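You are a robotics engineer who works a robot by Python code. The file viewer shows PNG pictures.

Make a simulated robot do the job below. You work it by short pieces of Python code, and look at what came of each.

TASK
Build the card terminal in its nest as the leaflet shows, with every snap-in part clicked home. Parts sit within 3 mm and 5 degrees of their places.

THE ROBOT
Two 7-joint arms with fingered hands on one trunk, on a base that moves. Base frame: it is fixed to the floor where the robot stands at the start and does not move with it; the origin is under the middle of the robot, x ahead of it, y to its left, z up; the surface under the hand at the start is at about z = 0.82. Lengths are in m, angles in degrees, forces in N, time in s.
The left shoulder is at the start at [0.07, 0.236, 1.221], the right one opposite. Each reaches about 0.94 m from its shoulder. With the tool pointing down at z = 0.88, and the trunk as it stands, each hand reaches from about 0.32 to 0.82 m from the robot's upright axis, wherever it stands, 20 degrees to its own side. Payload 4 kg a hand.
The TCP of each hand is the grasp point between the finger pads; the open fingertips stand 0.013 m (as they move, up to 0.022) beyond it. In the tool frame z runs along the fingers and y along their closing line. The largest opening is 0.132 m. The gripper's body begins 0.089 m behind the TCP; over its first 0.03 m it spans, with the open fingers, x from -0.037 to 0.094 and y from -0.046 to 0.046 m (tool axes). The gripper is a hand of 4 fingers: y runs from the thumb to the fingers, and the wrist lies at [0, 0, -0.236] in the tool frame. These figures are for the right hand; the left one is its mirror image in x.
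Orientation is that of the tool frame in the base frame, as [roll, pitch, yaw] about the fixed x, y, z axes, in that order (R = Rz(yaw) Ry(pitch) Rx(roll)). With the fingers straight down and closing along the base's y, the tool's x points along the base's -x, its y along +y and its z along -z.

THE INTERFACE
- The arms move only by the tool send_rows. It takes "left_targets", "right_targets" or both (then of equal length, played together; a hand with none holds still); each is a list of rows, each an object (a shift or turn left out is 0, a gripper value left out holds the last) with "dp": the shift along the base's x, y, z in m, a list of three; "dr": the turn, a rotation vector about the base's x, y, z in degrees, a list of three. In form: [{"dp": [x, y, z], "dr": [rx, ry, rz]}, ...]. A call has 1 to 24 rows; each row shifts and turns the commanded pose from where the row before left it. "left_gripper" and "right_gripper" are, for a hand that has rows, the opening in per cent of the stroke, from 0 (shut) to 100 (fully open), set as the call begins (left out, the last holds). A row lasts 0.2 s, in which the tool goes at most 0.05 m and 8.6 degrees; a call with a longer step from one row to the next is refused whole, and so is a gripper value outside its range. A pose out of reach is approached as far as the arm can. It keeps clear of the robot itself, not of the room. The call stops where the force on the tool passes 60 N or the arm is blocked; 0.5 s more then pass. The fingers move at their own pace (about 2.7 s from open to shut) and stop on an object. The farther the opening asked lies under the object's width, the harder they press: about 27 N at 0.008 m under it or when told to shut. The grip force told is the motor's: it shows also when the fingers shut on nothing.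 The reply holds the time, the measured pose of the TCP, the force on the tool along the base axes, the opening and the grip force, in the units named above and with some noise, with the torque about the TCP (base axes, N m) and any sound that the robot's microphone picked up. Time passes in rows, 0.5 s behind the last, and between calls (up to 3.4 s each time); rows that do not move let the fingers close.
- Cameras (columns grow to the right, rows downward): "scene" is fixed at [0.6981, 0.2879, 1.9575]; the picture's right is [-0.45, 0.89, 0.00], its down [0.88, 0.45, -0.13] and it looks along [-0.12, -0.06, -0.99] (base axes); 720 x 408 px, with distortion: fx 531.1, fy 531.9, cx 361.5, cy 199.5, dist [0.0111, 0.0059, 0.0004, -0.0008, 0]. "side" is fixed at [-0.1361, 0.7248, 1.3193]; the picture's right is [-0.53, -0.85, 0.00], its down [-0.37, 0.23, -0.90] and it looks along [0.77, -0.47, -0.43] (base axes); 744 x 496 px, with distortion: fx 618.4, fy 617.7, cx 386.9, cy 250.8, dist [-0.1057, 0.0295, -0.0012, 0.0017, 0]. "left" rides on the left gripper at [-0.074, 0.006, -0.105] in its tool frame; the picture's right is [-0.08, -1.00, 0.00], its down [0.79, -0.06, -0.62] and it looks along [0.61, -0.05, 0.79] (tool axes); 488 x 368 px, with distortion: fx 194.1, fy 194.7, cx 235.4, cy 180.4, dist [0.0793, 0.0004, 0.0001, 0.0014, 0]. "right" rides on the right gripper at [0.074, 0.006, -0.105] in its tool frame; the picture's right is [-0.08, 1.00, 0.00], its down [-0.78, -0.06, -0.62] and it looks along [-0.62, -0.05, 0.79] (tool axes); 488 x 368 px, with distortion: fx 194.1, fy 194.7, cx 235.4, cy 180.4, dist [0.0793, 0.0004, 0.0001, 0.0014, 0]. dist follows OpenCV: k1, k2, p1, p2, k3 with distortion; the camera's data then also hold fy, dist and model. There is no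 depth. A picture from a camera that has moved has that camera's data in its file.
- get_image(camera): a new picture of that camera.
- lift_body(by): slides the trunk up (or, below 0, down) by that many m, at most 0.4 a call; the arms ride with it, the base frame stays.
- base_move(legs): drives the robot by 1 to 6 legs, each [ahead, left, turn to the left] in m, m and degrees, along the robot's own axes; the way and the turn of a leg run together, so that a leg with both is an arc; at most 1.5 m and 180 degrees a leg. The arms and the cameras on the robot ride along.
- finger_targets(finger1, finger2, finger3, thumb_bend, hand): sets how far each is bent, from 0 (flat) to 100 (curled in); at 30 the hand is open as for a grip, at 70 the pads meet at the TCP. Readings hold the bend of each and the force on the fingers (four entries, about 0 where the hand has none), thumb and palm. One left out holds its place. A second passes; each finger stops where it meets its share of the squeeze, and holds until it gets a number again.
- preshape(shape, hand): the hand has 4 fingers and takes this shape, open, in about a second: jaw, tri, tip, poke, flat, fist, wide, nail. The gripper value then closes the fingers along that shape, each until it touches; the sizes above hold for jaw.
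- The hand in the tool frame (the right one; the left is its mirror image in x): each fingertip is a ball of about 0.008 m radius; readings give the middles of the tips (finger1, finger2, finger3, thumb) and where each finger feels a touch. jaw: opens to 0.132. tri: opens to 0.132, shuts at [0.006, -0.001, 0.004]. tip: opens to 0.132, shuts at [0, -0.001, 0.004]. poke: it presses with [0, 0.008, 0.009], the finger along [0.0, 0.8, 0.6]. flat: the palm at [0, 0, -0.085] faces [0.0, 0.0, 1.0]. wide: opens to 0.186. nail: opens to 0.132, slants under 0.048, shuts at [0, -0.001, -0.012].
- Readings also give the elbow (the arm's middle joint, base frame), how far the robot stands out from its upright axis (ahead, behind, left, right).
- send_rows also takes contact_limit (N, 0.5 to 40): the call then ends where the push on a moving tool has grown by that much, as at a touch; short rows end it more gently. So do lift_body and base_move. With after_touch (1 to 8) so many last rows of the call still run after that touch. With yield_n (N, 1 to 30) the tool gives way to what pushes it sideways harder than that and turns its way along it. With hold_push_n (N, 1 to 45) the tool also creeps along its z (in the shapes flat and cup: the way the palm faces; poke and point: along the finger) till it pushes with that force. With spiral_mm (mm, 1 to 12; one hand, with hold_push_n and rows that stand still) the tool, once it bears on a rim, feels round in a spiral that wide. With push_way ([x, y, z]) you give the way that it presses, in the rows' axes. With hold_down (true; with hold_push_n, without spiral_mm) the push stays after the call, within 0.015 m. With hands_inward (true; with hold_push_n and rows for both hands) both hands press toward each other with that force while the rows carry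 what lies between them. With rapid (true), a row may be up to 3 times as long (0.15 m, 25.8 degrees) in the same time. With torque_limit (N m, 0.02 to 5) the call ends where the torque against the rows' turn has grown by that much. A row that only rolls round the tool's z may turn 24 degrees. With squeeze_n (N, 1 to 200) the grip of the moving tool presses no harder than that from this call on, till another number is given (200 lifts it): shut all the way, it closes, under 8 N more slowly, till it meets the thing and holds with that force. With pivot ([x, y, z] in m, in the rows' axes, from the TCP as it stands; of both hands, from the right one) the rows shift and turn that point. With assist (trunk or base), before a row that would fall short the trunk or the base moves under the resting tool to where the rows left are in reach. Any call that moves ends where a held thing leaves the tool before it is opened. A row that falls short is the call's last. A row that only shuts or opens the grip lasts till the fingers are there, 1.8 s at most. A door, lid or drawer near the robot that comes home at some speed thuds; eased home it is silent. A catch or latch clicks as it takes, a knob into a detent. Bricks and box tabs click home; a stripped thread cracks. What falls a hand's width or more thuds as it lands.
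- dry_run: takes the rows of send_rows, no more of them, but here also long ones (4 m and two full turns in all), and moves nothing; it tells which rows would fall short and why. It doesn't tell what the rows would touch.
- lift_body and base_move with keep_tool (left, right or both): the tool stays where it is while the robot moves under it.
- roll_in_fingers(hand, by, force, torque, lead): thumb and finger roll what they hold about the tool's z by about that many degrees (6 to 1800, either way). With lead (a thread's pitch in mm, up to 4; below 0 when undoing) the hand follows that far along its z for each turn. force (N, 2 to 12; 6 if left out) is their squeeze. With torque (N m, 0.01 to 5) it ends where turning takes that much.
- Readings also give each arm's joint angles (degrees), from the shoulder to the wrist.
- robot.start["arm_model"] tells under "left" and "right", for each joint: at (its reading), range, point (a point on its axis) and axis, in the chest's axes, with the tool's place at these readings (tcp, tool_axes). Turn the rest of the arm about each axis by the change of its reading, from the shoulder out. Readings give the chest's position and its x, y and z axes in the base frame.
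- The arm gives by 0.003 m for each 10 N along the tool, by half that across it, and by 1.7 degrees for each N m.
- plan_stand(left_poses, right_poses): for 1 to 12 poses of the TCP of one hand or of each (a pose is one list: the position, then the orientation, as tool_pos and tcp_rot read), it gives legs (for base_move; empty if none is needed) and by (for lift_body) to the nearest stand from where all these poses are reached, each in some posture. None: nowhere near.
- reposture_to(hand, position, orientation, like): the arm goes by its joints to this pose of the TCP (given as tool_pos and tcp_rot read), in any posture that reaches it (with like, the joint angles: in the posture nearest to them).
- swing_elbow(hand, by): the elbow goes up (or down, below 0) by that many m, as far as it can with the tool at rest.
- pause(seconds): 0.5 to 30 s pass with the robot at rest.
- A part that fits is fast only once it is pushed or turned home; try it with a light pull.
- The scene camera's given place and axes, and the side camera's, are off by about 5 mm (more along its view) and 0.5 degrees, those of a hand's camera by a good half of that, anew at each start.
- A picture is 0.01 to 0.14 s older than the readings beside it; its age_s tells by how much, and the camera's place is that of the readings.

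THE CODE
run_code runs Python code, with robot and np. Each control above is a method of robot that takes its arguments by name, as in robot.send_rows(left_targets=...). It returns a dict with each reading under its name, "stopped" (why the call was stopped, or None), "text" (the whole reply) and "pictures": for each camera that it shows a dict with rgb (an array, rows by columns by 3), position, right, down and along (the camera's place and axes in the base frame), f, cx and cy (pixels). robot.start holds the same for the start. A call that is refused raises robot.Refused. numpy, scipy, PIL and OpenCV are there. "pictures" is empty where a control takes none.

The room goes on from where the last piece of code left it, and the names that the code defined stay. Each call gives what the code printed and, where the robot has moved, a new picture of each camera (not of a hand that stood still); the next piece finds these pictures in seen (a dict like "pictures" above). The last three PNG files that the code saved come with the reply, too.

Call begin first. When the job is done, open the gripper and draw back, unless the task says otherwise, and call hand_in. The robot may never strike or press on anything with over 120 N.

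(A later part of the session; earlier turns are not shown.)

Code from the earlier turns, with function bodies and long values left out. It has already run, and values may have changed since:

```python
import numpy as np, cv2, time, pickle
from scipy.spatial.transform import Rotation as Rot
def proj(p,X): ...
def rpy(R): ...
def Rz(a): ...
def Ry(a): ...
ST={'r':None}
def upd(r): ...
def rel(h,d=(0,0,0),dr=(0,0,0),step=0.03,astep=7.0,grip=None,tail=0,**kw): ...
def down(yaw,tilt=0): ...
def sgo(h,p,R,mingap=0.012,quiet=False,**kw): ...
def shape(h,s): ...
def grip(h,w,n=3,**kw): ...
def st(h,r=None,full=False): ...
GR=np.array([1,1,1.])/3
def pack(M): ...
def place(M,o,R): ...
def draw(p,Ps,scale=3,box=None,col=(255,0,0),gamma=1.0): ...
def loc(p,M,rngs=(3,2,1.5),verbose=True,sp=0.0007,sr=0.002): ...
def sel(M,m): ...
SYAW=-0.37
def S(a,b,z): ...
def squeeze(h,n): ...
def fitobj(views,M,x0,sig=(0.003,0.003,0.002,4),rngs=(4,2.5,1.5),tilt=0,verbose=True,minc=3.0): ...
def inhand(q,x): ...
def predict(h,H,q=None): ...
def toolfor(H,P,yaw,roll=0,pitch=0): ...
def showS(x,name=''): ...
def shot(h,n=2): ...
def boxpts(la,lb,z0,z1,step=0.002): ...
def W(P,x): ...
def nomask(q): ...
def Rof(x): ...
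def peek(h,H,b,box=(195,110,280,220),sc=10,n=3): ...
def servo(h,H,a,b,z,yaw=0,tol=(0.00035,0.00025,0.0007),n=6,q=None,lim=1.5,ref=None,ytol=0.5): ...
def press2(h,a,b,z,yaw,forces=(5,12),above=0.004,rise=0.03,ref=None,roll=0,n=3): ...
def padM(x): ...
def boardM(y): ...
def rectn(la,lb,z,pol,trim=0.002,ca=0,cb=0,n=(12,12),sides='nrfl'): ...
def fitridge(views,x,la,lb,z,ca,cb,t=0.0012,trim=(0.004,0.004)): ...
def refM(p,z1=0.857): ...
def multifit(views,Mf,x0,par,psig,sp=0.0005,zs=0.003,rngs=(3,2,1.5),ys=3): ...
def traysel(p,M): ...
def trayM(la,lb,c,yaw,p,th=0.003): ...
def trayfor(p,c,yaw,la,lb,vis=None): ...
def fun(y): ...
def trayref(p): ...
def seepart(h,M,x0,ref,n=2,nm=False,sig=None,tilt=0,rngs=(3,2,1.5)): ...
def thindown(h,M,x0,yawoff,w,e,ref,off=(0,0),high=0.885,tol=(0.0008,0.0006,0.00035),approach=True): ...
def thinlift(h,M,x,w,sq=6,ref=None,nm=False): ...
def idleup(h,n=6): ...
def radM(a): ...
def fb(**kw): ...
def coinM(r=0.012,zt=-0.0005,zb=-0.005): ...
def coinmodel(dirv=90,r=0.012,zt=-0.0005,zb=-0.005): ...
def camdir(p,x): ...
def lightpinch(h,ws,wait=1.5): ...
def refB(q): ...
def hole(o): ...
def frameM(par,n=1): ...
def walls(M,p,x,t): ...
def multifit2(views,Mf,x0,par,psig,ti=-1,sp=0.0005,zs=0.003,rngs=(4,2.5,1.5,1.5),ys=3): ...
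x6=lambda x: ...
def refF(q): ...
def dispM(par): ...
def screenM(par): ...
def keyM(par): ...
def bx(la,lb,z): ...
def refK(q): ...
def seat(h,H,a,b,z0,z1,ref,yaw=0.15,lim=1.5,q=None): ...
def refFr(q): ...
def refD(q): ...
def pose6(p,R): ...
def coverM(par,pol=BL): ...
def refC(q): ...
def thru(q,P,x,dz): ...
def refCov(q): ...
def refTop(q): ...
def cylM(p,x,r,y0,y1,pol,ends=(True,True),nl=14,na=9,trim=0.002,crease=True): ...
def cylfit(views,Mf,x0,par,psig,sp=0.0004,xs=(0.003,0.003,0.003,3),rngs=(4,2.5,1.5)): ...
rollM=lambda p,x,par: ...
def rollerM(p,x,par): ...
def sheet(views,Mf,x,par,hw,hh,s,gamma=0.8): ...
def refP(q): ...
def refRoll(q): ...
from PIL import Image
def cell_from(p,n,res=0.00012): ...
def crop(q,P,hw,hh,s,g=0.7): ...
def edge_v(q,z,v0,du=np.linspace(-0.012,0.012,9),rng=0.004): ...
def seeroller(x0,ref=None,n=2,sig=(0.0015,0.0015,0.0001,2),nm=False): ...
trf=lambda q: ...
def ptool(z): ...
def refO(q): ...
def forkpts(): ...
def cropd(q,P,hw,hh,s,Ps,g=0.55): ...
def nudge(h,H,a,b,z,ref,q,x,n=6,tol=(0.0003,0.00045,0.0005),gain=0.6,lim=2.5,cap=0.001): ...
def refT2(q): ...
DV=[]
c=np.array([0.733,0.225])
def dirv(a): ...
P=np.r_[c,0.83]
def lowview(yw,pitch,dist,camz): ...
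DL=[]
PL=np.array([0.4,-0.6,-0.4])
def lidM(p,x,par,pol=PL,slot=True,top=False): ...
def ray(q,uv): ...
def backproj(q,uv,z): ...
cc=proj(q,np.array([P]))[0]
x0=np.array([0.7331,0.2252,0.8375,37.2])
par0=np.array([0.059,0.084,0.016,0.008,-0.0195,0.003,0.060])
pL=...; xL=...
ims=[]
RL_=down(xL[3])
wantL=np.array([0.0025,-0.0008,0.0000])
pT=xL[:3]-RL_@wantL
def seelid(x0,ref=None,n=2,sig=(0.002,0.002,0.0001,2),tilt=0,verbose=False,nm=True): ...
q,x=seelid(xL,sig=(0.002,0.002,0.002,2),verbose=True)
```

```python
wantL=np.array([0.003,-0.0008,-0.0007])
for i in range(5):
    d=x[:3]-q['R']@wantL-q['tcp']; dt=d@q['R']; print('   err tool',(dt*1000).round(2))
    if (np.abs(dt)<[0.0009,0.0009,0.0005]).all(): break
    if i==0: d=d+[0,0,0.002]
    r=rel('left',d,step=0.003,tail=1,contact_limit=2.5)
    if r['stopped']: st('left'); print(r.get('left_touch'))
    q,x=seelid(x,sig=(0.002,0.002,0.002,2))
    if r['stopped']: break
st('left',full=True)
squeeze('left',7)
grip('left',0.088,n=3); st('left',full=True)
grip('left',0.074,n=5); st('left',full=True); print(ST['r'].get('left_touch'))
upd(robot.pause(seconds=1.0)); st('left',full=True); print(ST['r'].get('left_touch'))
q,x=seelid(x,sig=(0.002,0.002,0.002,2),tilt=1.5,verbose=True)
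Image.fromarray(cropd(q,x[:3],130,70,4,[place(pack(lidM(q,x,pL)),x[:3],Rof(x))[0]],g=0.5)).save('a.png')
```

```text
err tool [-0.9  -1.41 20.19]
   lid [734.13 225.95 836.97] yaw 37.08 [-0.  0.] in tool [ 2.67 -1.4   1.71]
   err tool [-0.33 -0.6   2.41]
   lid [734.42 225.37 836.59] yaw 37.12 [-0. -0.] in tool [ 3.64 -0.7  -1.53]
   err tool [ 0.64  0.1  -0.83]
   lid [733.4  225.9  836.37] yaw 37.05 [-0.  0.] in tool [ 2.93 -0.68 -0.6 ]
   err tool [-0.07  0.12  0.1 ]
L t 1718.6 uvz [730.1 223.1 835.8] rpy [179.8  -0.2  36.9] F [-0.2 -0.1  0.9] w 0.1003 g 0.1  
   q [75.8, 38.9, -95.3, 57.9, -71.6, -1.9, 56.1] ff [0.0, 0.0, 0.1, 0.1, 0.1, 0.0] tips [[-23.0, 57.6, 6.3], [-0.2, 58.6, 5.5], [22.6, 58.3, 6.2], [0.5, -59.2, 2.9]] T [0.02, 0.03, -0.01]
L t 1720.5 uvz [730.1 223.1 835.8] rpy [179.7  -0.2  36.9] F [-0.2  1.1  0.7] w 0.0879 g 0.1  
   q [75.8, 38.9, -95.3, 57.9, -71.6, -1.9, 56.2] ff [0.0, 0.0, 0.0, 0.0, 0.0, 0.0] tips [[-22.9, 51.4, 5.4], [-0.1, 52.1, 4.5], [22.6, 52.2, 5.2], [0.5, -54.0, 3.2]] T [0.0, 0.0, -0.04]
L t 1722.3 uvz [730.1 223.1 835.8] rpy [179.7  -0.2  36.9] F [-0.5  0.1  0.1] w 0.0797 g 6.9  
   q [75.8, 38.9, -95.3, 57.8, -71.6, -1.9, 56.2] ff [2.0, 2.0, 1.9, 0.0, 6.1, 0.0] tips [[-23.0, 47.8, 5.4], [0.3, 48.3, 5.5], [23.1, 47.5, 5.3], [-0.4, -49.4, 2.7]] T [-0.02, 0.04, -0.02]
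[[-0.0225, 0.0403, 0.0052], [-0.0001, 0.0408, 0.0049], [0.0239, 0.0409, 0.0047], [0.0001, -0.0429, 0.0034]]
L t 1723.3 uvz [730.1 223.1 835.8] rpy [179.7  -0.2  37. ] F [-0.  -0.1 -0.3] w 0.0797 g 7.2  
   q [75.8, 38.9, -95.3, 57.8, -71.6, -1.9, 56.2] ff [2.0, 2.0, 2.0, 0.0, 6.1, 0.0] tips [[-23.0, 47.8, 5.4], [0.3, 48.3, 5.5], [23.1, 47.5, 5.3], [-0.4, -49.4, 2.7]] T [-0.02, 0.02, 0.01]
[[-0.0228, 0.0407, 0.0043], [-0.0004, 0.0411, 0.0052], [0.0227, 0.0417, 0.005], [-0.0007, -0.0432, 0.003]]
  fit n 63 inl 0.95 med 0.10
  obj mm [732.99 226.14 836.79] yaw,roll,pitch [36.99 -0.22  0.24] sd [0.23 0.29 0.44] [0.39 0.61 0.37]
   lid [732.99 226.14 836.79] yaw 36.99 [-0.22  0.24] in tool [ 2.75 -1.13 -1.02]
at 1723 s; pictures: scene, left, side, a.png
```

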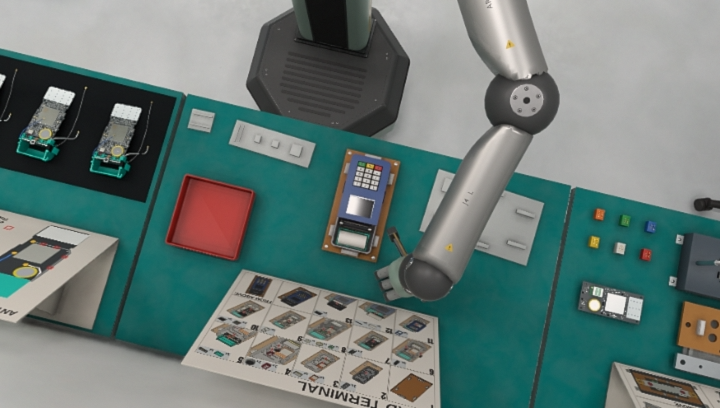

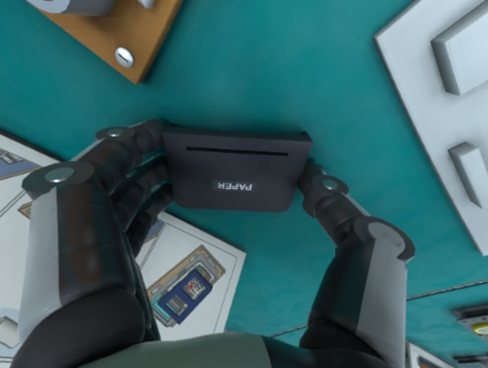

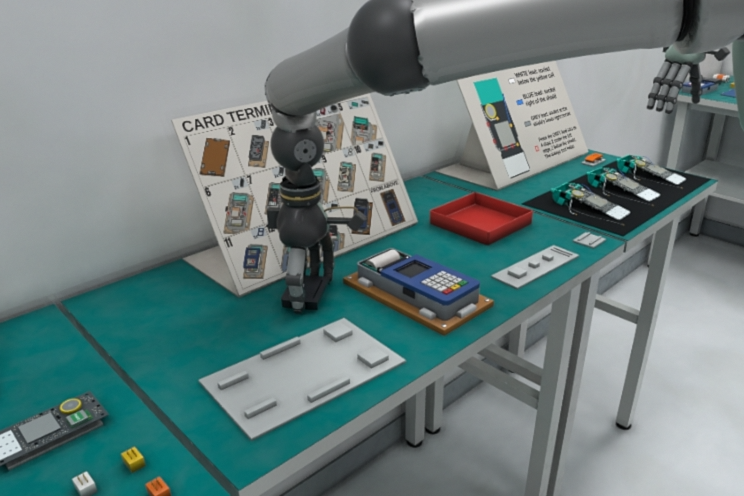

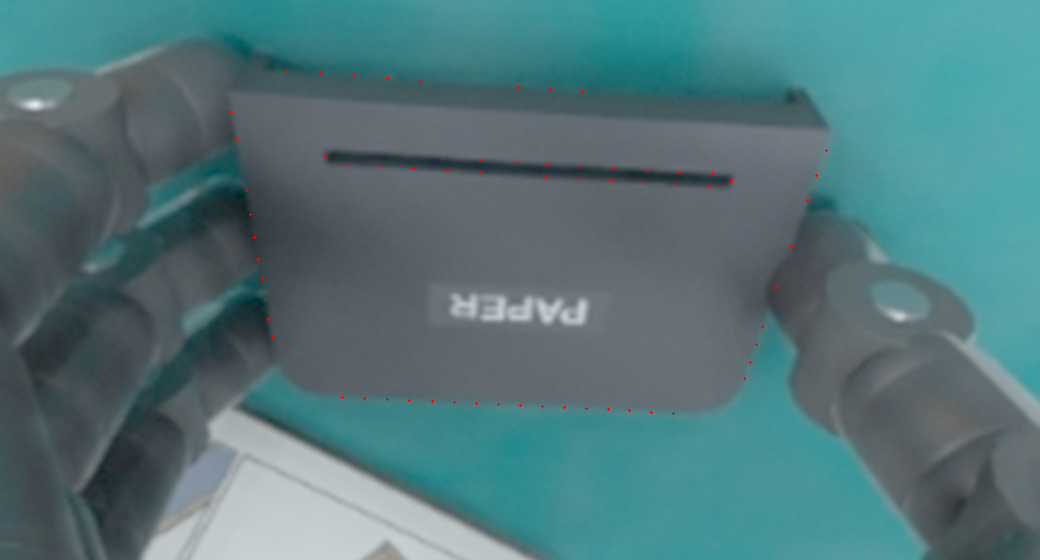

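```python
qL0,xL0=q,x
H=inhand(q,np.r_[x[:4],0,0])
rel('left',[0,0,0.008],step=0.002,tail=0); rel('left',[0,0,0.03],step=0.008,tail=1); st('left',full=True); print(ST['r'].get('left_touch'))
q,x=seelid(predict('left',H),n=3,sig=(0.002,0.002,0.002,2),tilt=1.5,verbose=True)
print(rpy(inhand(q,x)[1]),rpy(inhand(qL0,xL0)[1]))
Image.fromarray(cropd(q,x[:3],130,70,4,[place(pack(lidM(q,x,pL)),x[:3],Rof(x))[0]],g=0.5)).save('a.png')
```

```text
L t 1725.5 uvz [731.3 222.8 873.9] rpy [179.7  -0.2  37. ] F [ 0.3 -0.4  0.1] w 0.0797 g 7.1  
   q [79.0, 41.1, -93.7, 62.1, -75.9, -2.3, 58.0] ff [2.0, 2.0, 2.0, 0.0, 6.1, 0.1] tips [[-23.0, 47.8, 5.4], [0.3, 48.3, 5.5], [23.1, 47.5, 5.3], [-0.4, -49.4, 2.7]] T [0.0, -0.01, 0.06]
[[-0.0229, 0.0407, 0.0048], [-0.0005, 0.0413, 0.0056], [0.0233, 0.0411, 0.0054], [0.0001, -0.0431, 0.002]]
  fit n 68 inl 0.84 med 0.09
  obj mm [733.9  226.29 875.35] yaw,roll,pitch [37.13 -0.18  0.45] sd [0.18 0.21 0.32] [0.33 0.56 0.34]
   lid [733.9  226.29 875.35] yaw 37.13 [-0.18  0.45] in tool [ 2.97 -1.19 -0.78]
[-179.8762   -0.658    -0.2161] [-179.9555   -0.4413   -0.1093]
at 1726 s; pictures: scene, left, side, a.png
```

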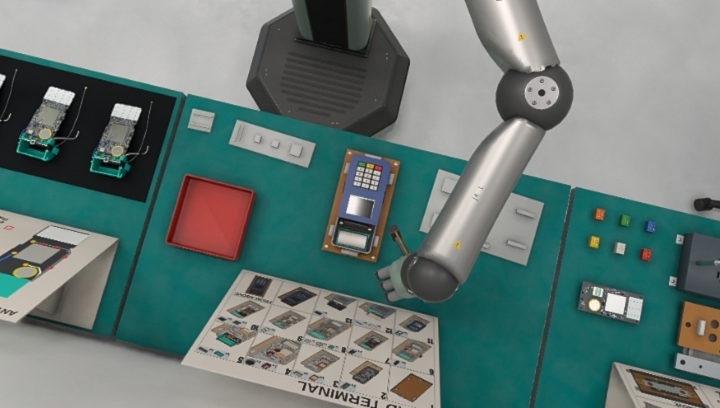

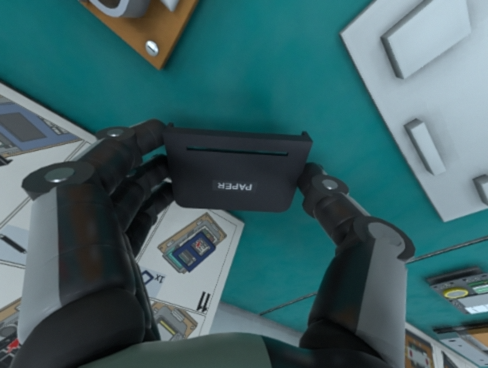

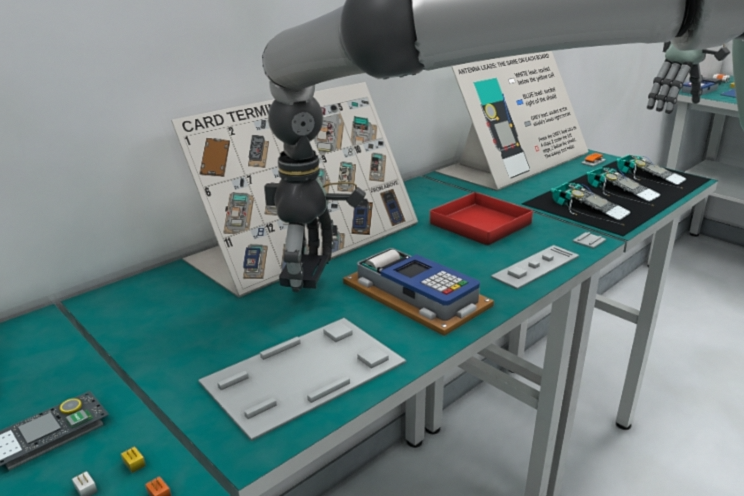

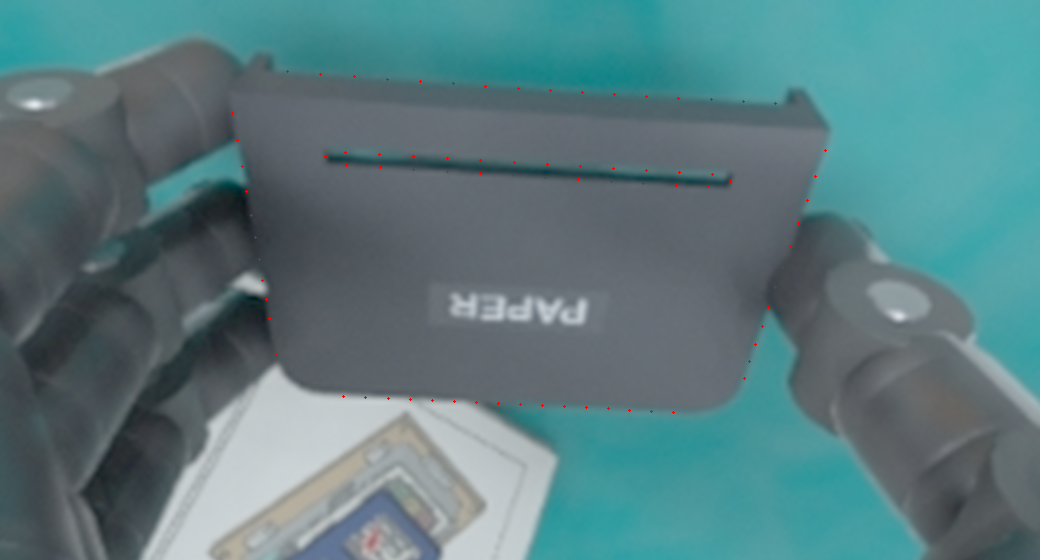

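```python
Ha=inhand(q,x); Hb=inhand(qL0,np.r_[xL0[:4],0,0])
H=((Ha[0]+Hb[0])/2, Rot.from_matrix([Ha[1],Hb[1]]).mean().as_matrix()); print(H[0]*1000,rpy(H[1]))
aL,bL,zL=0.0684,0.0,0.8705
rel('left',[-0.005,0,0.035],step=0.012,tail=0)
pT,RT=toolfor(H,S(aL+0.001,bL,0.91),SYAW)
sgo('left',pT,RT,step=0.015,astep=5)
pT,RT=toolfor(H,S(aL+0.001,bL,0.89),SYAW)
sgo('left',pT,RT,step=0.008,astep=5)
def refLid(q):
    M=refT2(q)
    x=predict('left',H,q); P=W(boxpts(0.064,0.089,-0.018,0.001,step=0.005),x); uv=proj(q,P); m=np.zeros(q['rgb'].shape[:2],np.uint8); cv2.fillConvexPoly(m,cv2.convexHull(np.round(uv).astype(np.int32)),1)
    u=np.nan_to_num(proj(q,M[0]),nan=-1); ins=m[np.clip(u[:,1].astype(int),0,367),np.clip(u[:,0].astype(int),0,487)]>0
    return sel(M,~ins)
q=shot('left',3); q=loc(q,refLid(q),verbose=True); x=predict('left',H,q); showS(x,'pred')
x2=fitobj([nomask(q)],pack(lidM(q,x,pL)),x,sig=(0.001,0.001,0.0005,1),tilt=0.5,verbose=True,rngs=(2,1.5)); showS(x2,'seen')
Image.fromarray(np.array(draw(q,[refLid(q)[0]],scale=3,gamma=0.7))).save('a.png')
```

```text
[ 2.8611 -1.1613 -0.9015] [-179.8064   -0.4313   -0.1623]
L t 1729.0 uvz [679.2  95.4 908.4] rpy [180.   -0.2  -0.7] F [ 0.1 -0.4 -0.6] w 0.0796 g 6.5  
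L t 1729.9 uvz [680.   93.1 889.8] rpy [180.   -0.2  -0.6] F [-0.4  0.4 -1.3] w 0.0796 g 7.3  
  fit n 117 inl 0.78 med 0.18
  loc mm [-0.03  0.51  0.88] deg [-0.09  0.02 -0.04] sd [0.12 0.16 0.2 ]
pred in shell frame mm [ 69.69  -0.06 891.76] yaw -0.11 roll 0.1 pitch 0.3
  fit n 59 inl 0.78 med 0.12
  obj mm [684.12  94.65 891.54] yaw,roll,pitch [-0.49 -0.02  0.46] sd [0.21 0.17 0.26] [0.29 0.38 0.27]
seen in shell frame mm [ 69.92   0.01 891.54] yaw -0.12 roll -0.0 pitch 0.5
at 1730 s; pictures: scene, left, side, a.png
```

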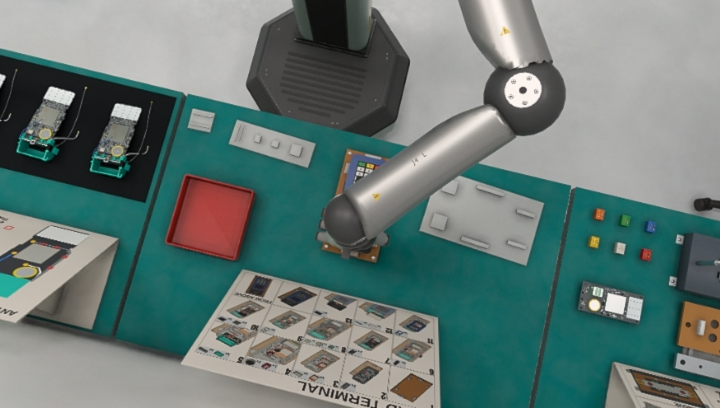

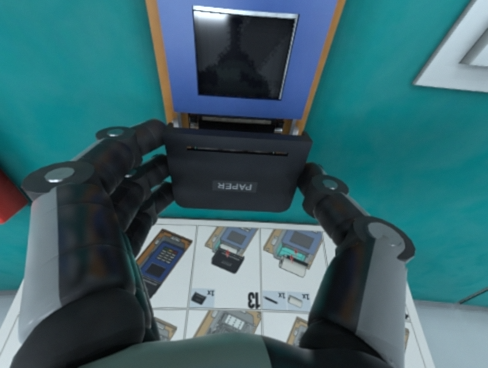

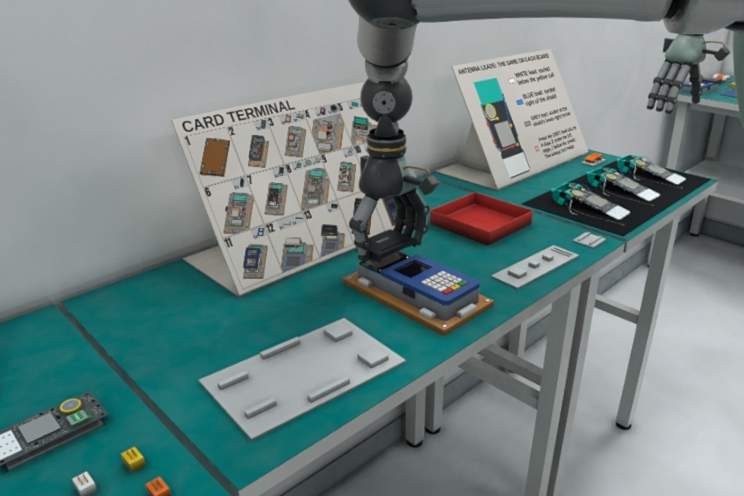

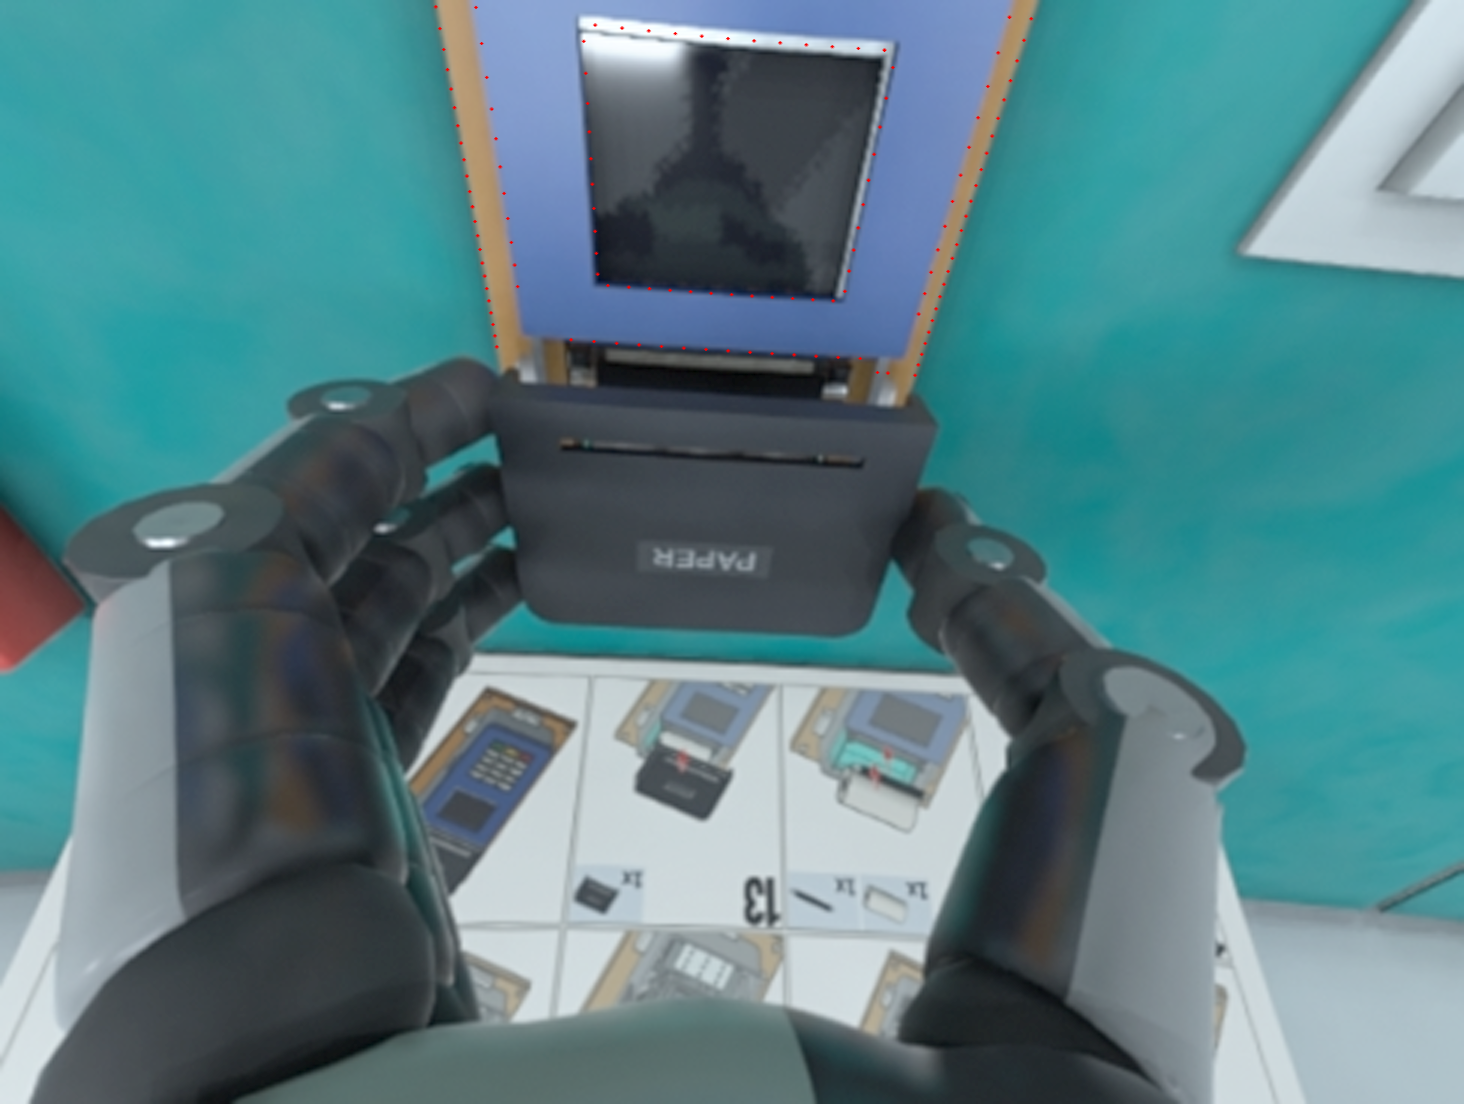

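```python
q,x=servo('left',H,aL+0.0011,bL,0.881,yaw=0.05,ref=refLid,lim=2.0,q=q,tol=(0.0005,0.0007,0.001),n=2)
r=rel('left',S(aL+0.001,bL,0.8752)-x[:3],step=0.001,contact_limit=2.0,tail=1); st('left',full=True)
q=shot('left',2); q=loc(q,refLid(q),verbose=False); x=predict('left',H,q); showS(x,'pred')
q,x=nudge('left',H,aL+0.0002,bL,0.8745,refLid,q,x,n=6,tol=(0.0003,0.0003,0.0008))
st('left',full=True)
Image.fromarray(crop(q,S(0.045,0,0.865),95,50,7,0.6)).save('a.png')
```

```text
err mm [ 0.19 -0.06 10.76] dyaw 0.16 read-seen [-1.  -0.4 -1.1]
  err mm [ 1.46 -0.46 -0.08] dyaw 0.12 read-seen [-0.8 -0.7 -0.8]
  err mm [-0.02  0.56 -0.73] dyaw 0.17 read-seen [-0.7  0.4  0.1]
L t 1733.3 uvz [681.1  92.9 874.7] rpy [180.   -0.2  -0.6] F [-1.3 -0.2  0.5] w 0.0796 g 7.0  
   q [87.6, 35.9, -109.9, 85.2, -68.3, -0.4, 49.1] ff [1.9, 2.0, 1.9, 0.1, 6.1, 0.1] tips [[-23.0, 47.8, 5.4], [0.3, 48.3, 5.5], [23.1, 47.5, 5.3], [-0.4, -49.4, 2.7]] T [0.0, 0.01, 0.0]
pred in shell frame mm [ 69.87   0.22 875.56] yaw -0.02 roll 0.1 pitch 0.2
  err [1.27 0.22 1.06] yaw -0.02
  err [0.07 0.52 0.48] yaw -0.06
  err [ 0.16 -0.31  0.76] yaw -0.02
  err [ 0.19 -1.17  1.1 ] yaw -0.08
  err [ 0.03  0.2  -0.7 ] yaw -0.02
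pred in shell frame mm [ 68.63   0.2  873.8 ] yaw -0.02 roll 0.1 pitch 0.2
L t 1736.1 uvz [679.   93.6 872.9] rpy [179.9  -0.2  -0.6] F [1.1 0.5 1.2] w 0.0796 g 7.0  
   q [87.4, 36.0, -109.8, 85.4, -68.2, -0.7, 49.3] ff [2.2, 2.0, 2.0, 0.0, 6.2, 0.1] tips [[-23.0, 47.8, 5.4], [0.3, 48.3, 5.5], [22.9, 47.1, 4.4], [-0.4, -49.4, 2.7]] T [0.02, -0.01, 0.02]
at 1736 s; pictures: scene, left, side, a.png
```

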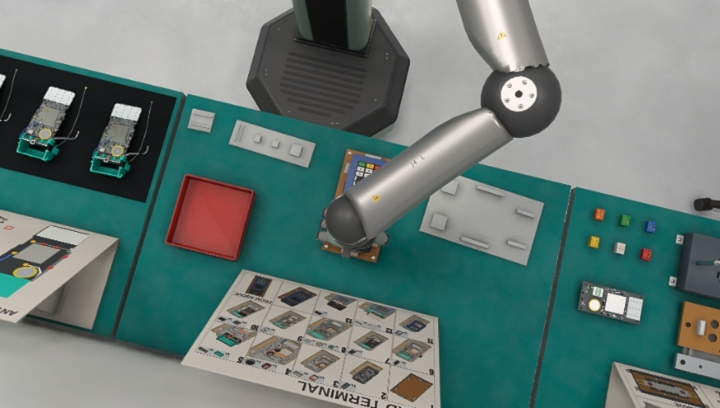

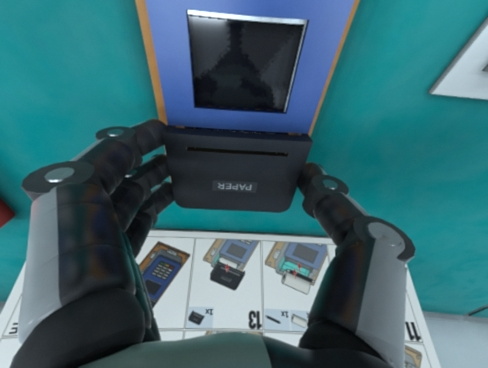

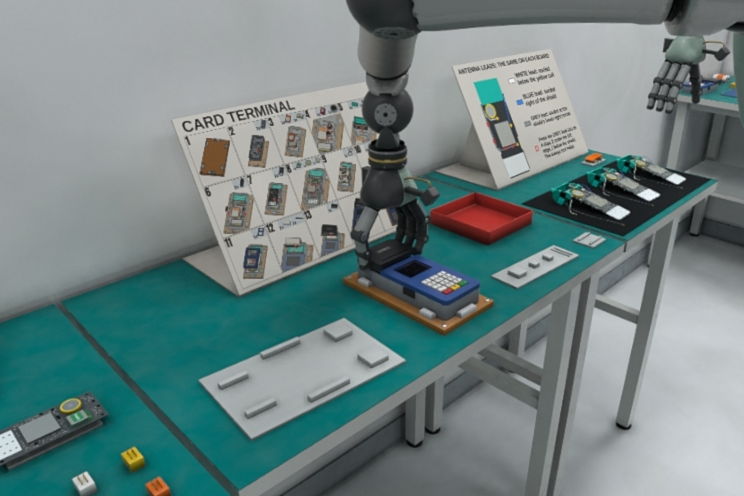

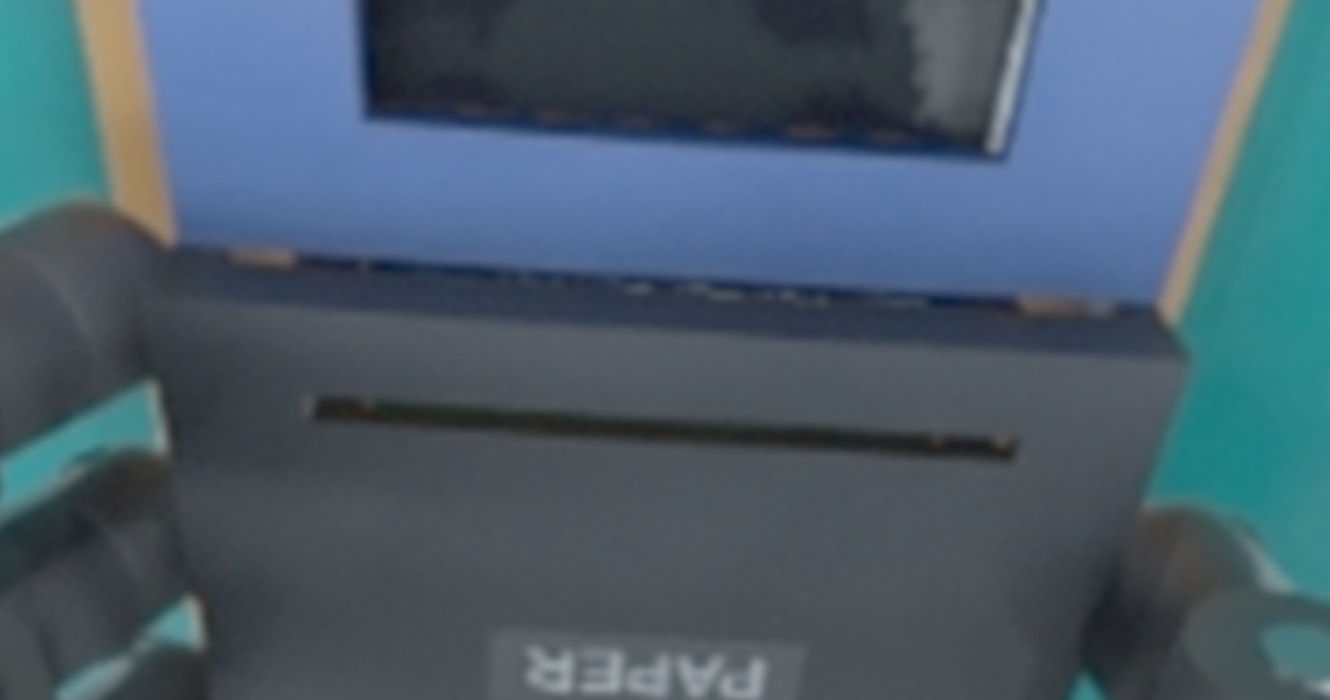

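```python
r=rel('left',[0,0,-0.0045],step=0.0006,contact_limit=3.0,tail=1); st('left',full=True); print(ST['r'].get('left_touch'))
q=shot('left',2); q=loc(q,refLid(q),verbose=False); x=predict('left',H,q); showS(x,'pred')
x2=fitobj([nomask(q)],pack(lidM(q,x,pL,top=True)),x,sig=(0.001,0.001,0.001,1),tilt=1.5,verbose=True,rngs=(2,1.5)); showS(x2,'seen')
Image.fromarray(crop(q,S(0.06,0,0.865),95,60,7,0.6)).save('a.png')
```

```text
L t 1738.1 uvz [679.2  93.4 869.8] rpy [180.   -0.2  -0.6] F [0.7 0.  0.8] w 0.0794 g 7.1  
   q [87.0, 35.9, -109.9, 85.1, -67.8, -0.9, 49.1] ff [2.1, 2.1, 2.1, 0.0, 6.3, 0.0] tips [[-23.0, 47.8, 5.4], [0.3, 48.3, 5.5], [22.9, 47.1, 4.4], [-0.4, -49.4, 2.7]] T [-0.01, 0.0, 0.0]
[[-0.0224, 0.041, 0.0046], [-0.0001, 0.0408, 0.005], [0.0228, 0.0404, 0.0052], [-0.0001, -0.0422, 0.0038]]
pred in shell frame mm [ 68.7   -0.33 871.  ] yaw -0.04 roll 0.1 pitch 0.2
  fit n 55 inl 0.91 med 0.06
  obj mm [683.1   94.41 870.85] yaw,roll,pitch [-0.42 -0.13  0.35] sd [0.25 0.19 0.31] [0.36 0.54 0.32]
seen in shell frame mm [ 68.9   -0.24 870.85] yaw -0.05 roll -0.1 pitch 0.4
at 1738 s; pictures: scene, left, side, a.png
```

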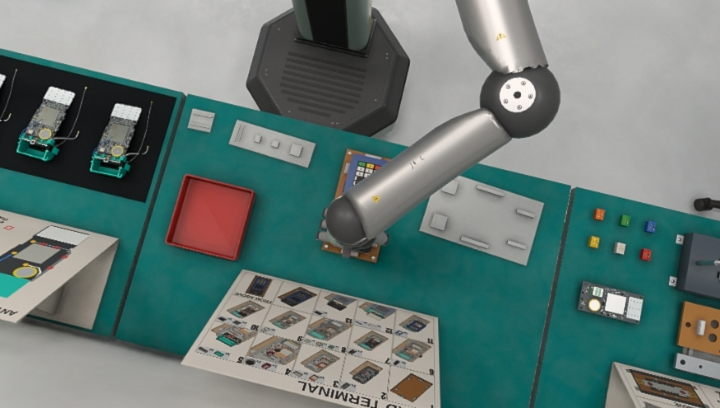

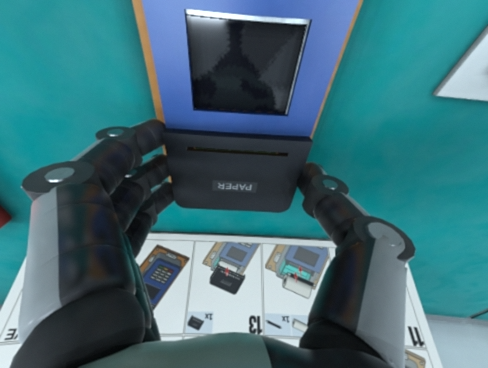

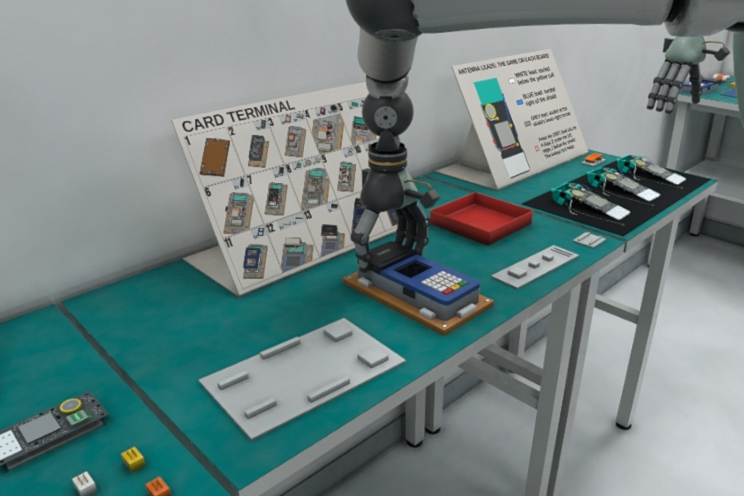

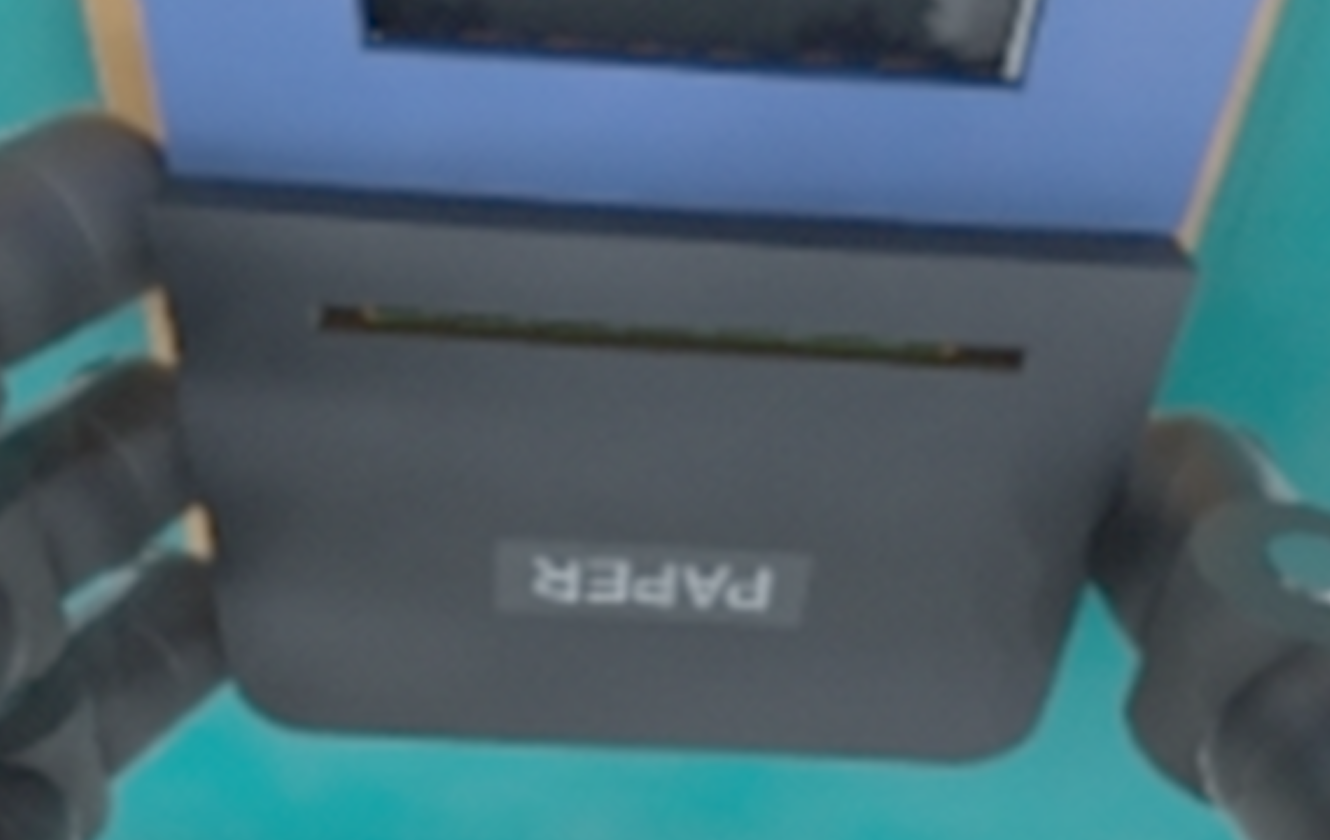

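```python
r=rel('left',[0,0,-0.0012],step=0.0006,contact_limit=2.5,tail=1); st('left',full=True)
grip('left',0.096,n=5); st('left',full=True)
rel('left',[0,0,0.016],step=0.004,tail=0); squeeze('left',200); rel('left',[0,0,0.025],step=0.01,tail=1); st('left')
def refEnd(q):
    M=refT2(q)
    x=np.r_[S(aL,bL,zL),SYAW,0,0]; P=W(boxpts(0.063,0.088,-0.014,0.002,step=0.005),x); uv=proj(q,P); m=np.zeros(q['rgb'].shape[:2],np.uint8); cv2.fillConvexPoly(m,cv2.convexHull(np.round(uv).astype(np.int32)),1)
    u=np.nan_to_num(proj(q,M[0]),nan=-1); ins=m[np.clip(u[:,1].astype(int),0,367),np.clip(u[:,0].astype(int),0,487)]>0
    return sel(M,~ins)
q=shot('left',3); q=loc(q,refEnd(q),verbose=True)
x0=np.r_[S(aL,bL,zL),SYAW,0,0]
x2=fitobj([nomask(q)],pack(lidM(q,x0,pL,top=True)),x0,sig=(0.001,0.001,0.001,1),tilt=1.5,verbose=True,rngs=(2,1.5)); showS(x2,'seen')
Image.fromarray(crop(q,S(0.06,0,0.865),95,60,7,0.6)).save('a.png')
```

```text
L t 1739.4 uvz [679.1  93.4 869.3] rpy [179.9  -0.2  -0.6] F [ 0.6  0.4 -0.2] w 0.0788 g 6.7 STOP: stopped in row 3 (left hand): the force on the tool changed by as much as was asked; the comman 
   q [86.9, 35.9, -109.9, 85.0, -67.8, -0.9, 49.0] ff [2.1, 2.1, 2.1, 0.0, 6.5, 0.0] tips [[-23.0, 47.8, 5.4], [0.3, 46.9, 4.9], [22.9, 47.1, 4.4], [-0.4, -49.4, 2.7]] T [-0.02, 0.0, 0.03]
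L t 1741.7 uvz [678.3  93.5 869.8] rpy [180.   -0.2  -0.6] F [ 0.1 -0.4 -0.9] w 0.0952 g 0.1  ['heard: snap']
   q [86.9, 35.9, -109.9, 85.0, -67.8, -0.9, 49.0] ff [0.1, 0.0, 0.0, 0.0, 0.0, 0.0] tips [[-23.7, 54.2, 4.6], [0.1, 56.3, 4.9], [22.7, 54.8, 4.5], [0.3, -56.4, 3.8]] T [0.01, 0.05, 0.0]
L t 1744.2 uvz [677.5  92.9 909.4] rpy [180.   -0.2  -0.6] F [-0.7 -0.  -0.5] w 0.0952 g 0.1  
  fit n 133 inl 0.77 med 0.16
  loc mm [-0.    0.58  0.42] deg [-0.1   0.01 -0.01] sd [0.12 0.17 0.23]
  fit n 66 inl 0.95 med 0.08
  obj mm [681.46  94.61 869.7 ] yaw,roll,pitch [-0.4  -0.54  0.1 ] sd [0.25 0.19 0.45] [0.38 0.76 0.49]
seen in shell frame mm [ 67.26  -0.05 869.7 ] yaw -0.03 roll -0.5 pitch 0.1
at 1744 s; pictures: scene, left, side, a.png
```

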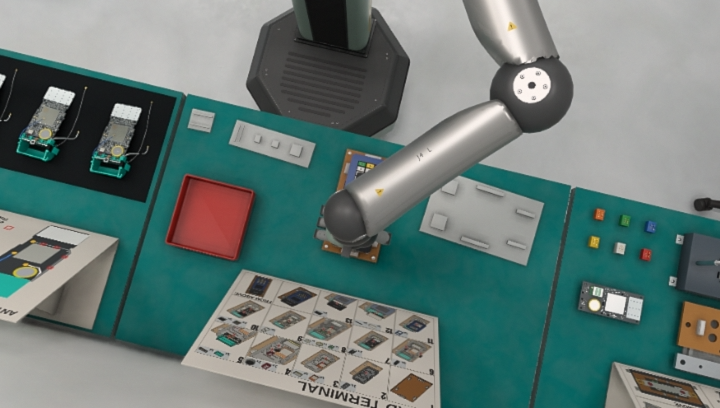

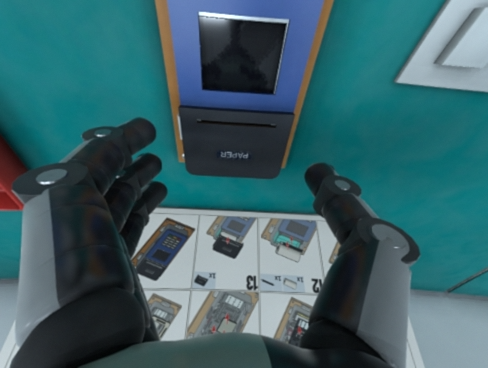

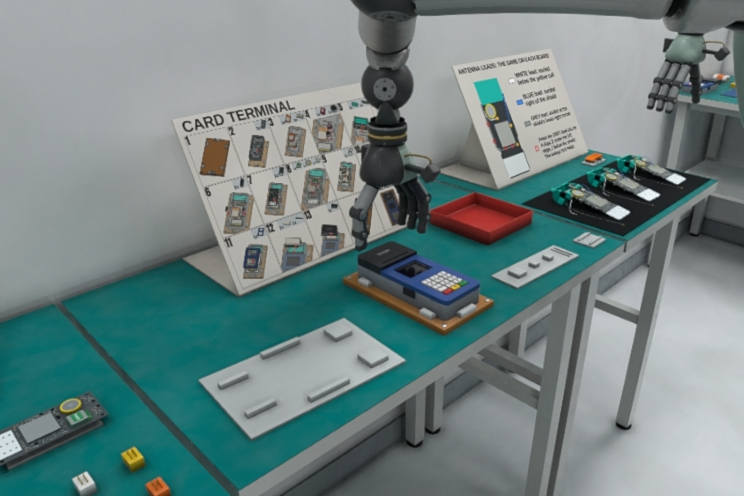

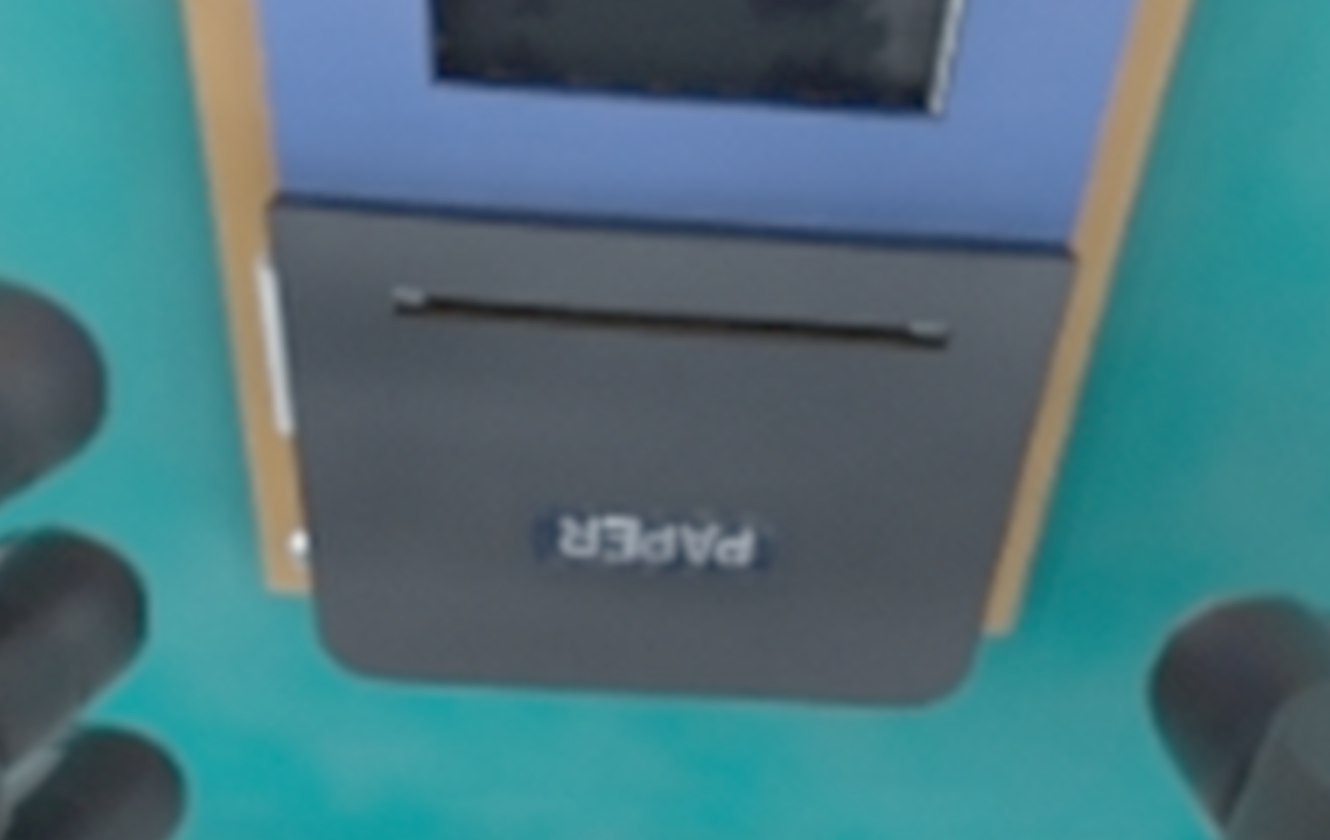

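```python
shape('left','poke'); upd(robot.pause(seconds=1.5))
hd=press2('left',0.068,0.0,0.8705,0,forces=(6,12),ref=refEnd); print(hd)
EV=[]
def lowview2(cxy,yw,pitch,dist,camz):
    R=down(yw)@Ry(pitch)
    cam=np.r_[np.array(cxy)-dist*dirv(yw),camz]
    return cam-R@np.array([-0.074,0.006,-0.105]),R
sgo('left',S(0.03,0.02,0.94),down(-45),step=0.02,astep=8,quiet=True)
for a in [(S(0.04,0,0)[:2],-90,42,0.15,0.915),(S(-0.04,0,0)[:2],-90,42,0.15,0.915)]:
    p,R=lowview2(*a); print((p*1000).round(0))
    sgo('left',p,R,step=0.02,astep=7); EV.append(shot('left',4))
ims=[]
for q in EV:
    im=np.clip(q['rgb'][0:170,40:440].astype(np.float32),0,255)
    ims.append(cv2.resize((255*(im/255)**0.65).astype(np.uint8),None,fx=3.5,fy=3.5,interpolation=cv2.INTER_LANCZOS4)[::-1,::-1])
Image.fromarray(np.vstack(ims)).save('a.png')
```

```text
over, err [ 0.3 -0.2  1.3]
L t 1750.7 uvz [682.2  93.8 884.3] rpy [180.   -0.3  -0.2] F [1.1 0.3 2.6] w 0.0002 g 0.1 STOP: stopped in row 7 (left hand): the force on the tool changed by as much as was asked; the comman 
L t 1752.9 uvz [682.4  93.8 884.3] rpy [179.9  -0.3  -0.1] F [ 1.  -1.2  5.8] w 0.0002 g 0.0 STOP: stopped in row 8 (left hand): the force on the tool changed by as much as was asked; the comman 
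   thumb low point (seen) [ 69.1  -0.4 871.6] touch [None, None, None, [-0.0031, 0.0024, 0.0145]] heard []
[]
[660. 120. 886.]
L t 1757.8 uvz [659.7 120.6 885.4] rpy [179.5 -42.  -89.7] F [-0.7 -0.5 -0.3] w 0.0002 g 0.1  
[580. 120. 886.]
L t 1759.1 uvz [581.3 120.6 888.9] rpy [-179.8  -41.7  -90.1] F [-0.9 -0.9 -0.5] w 0.0002 g 0.0
at 1759 s; pictures: scene, left, side, a.png
```

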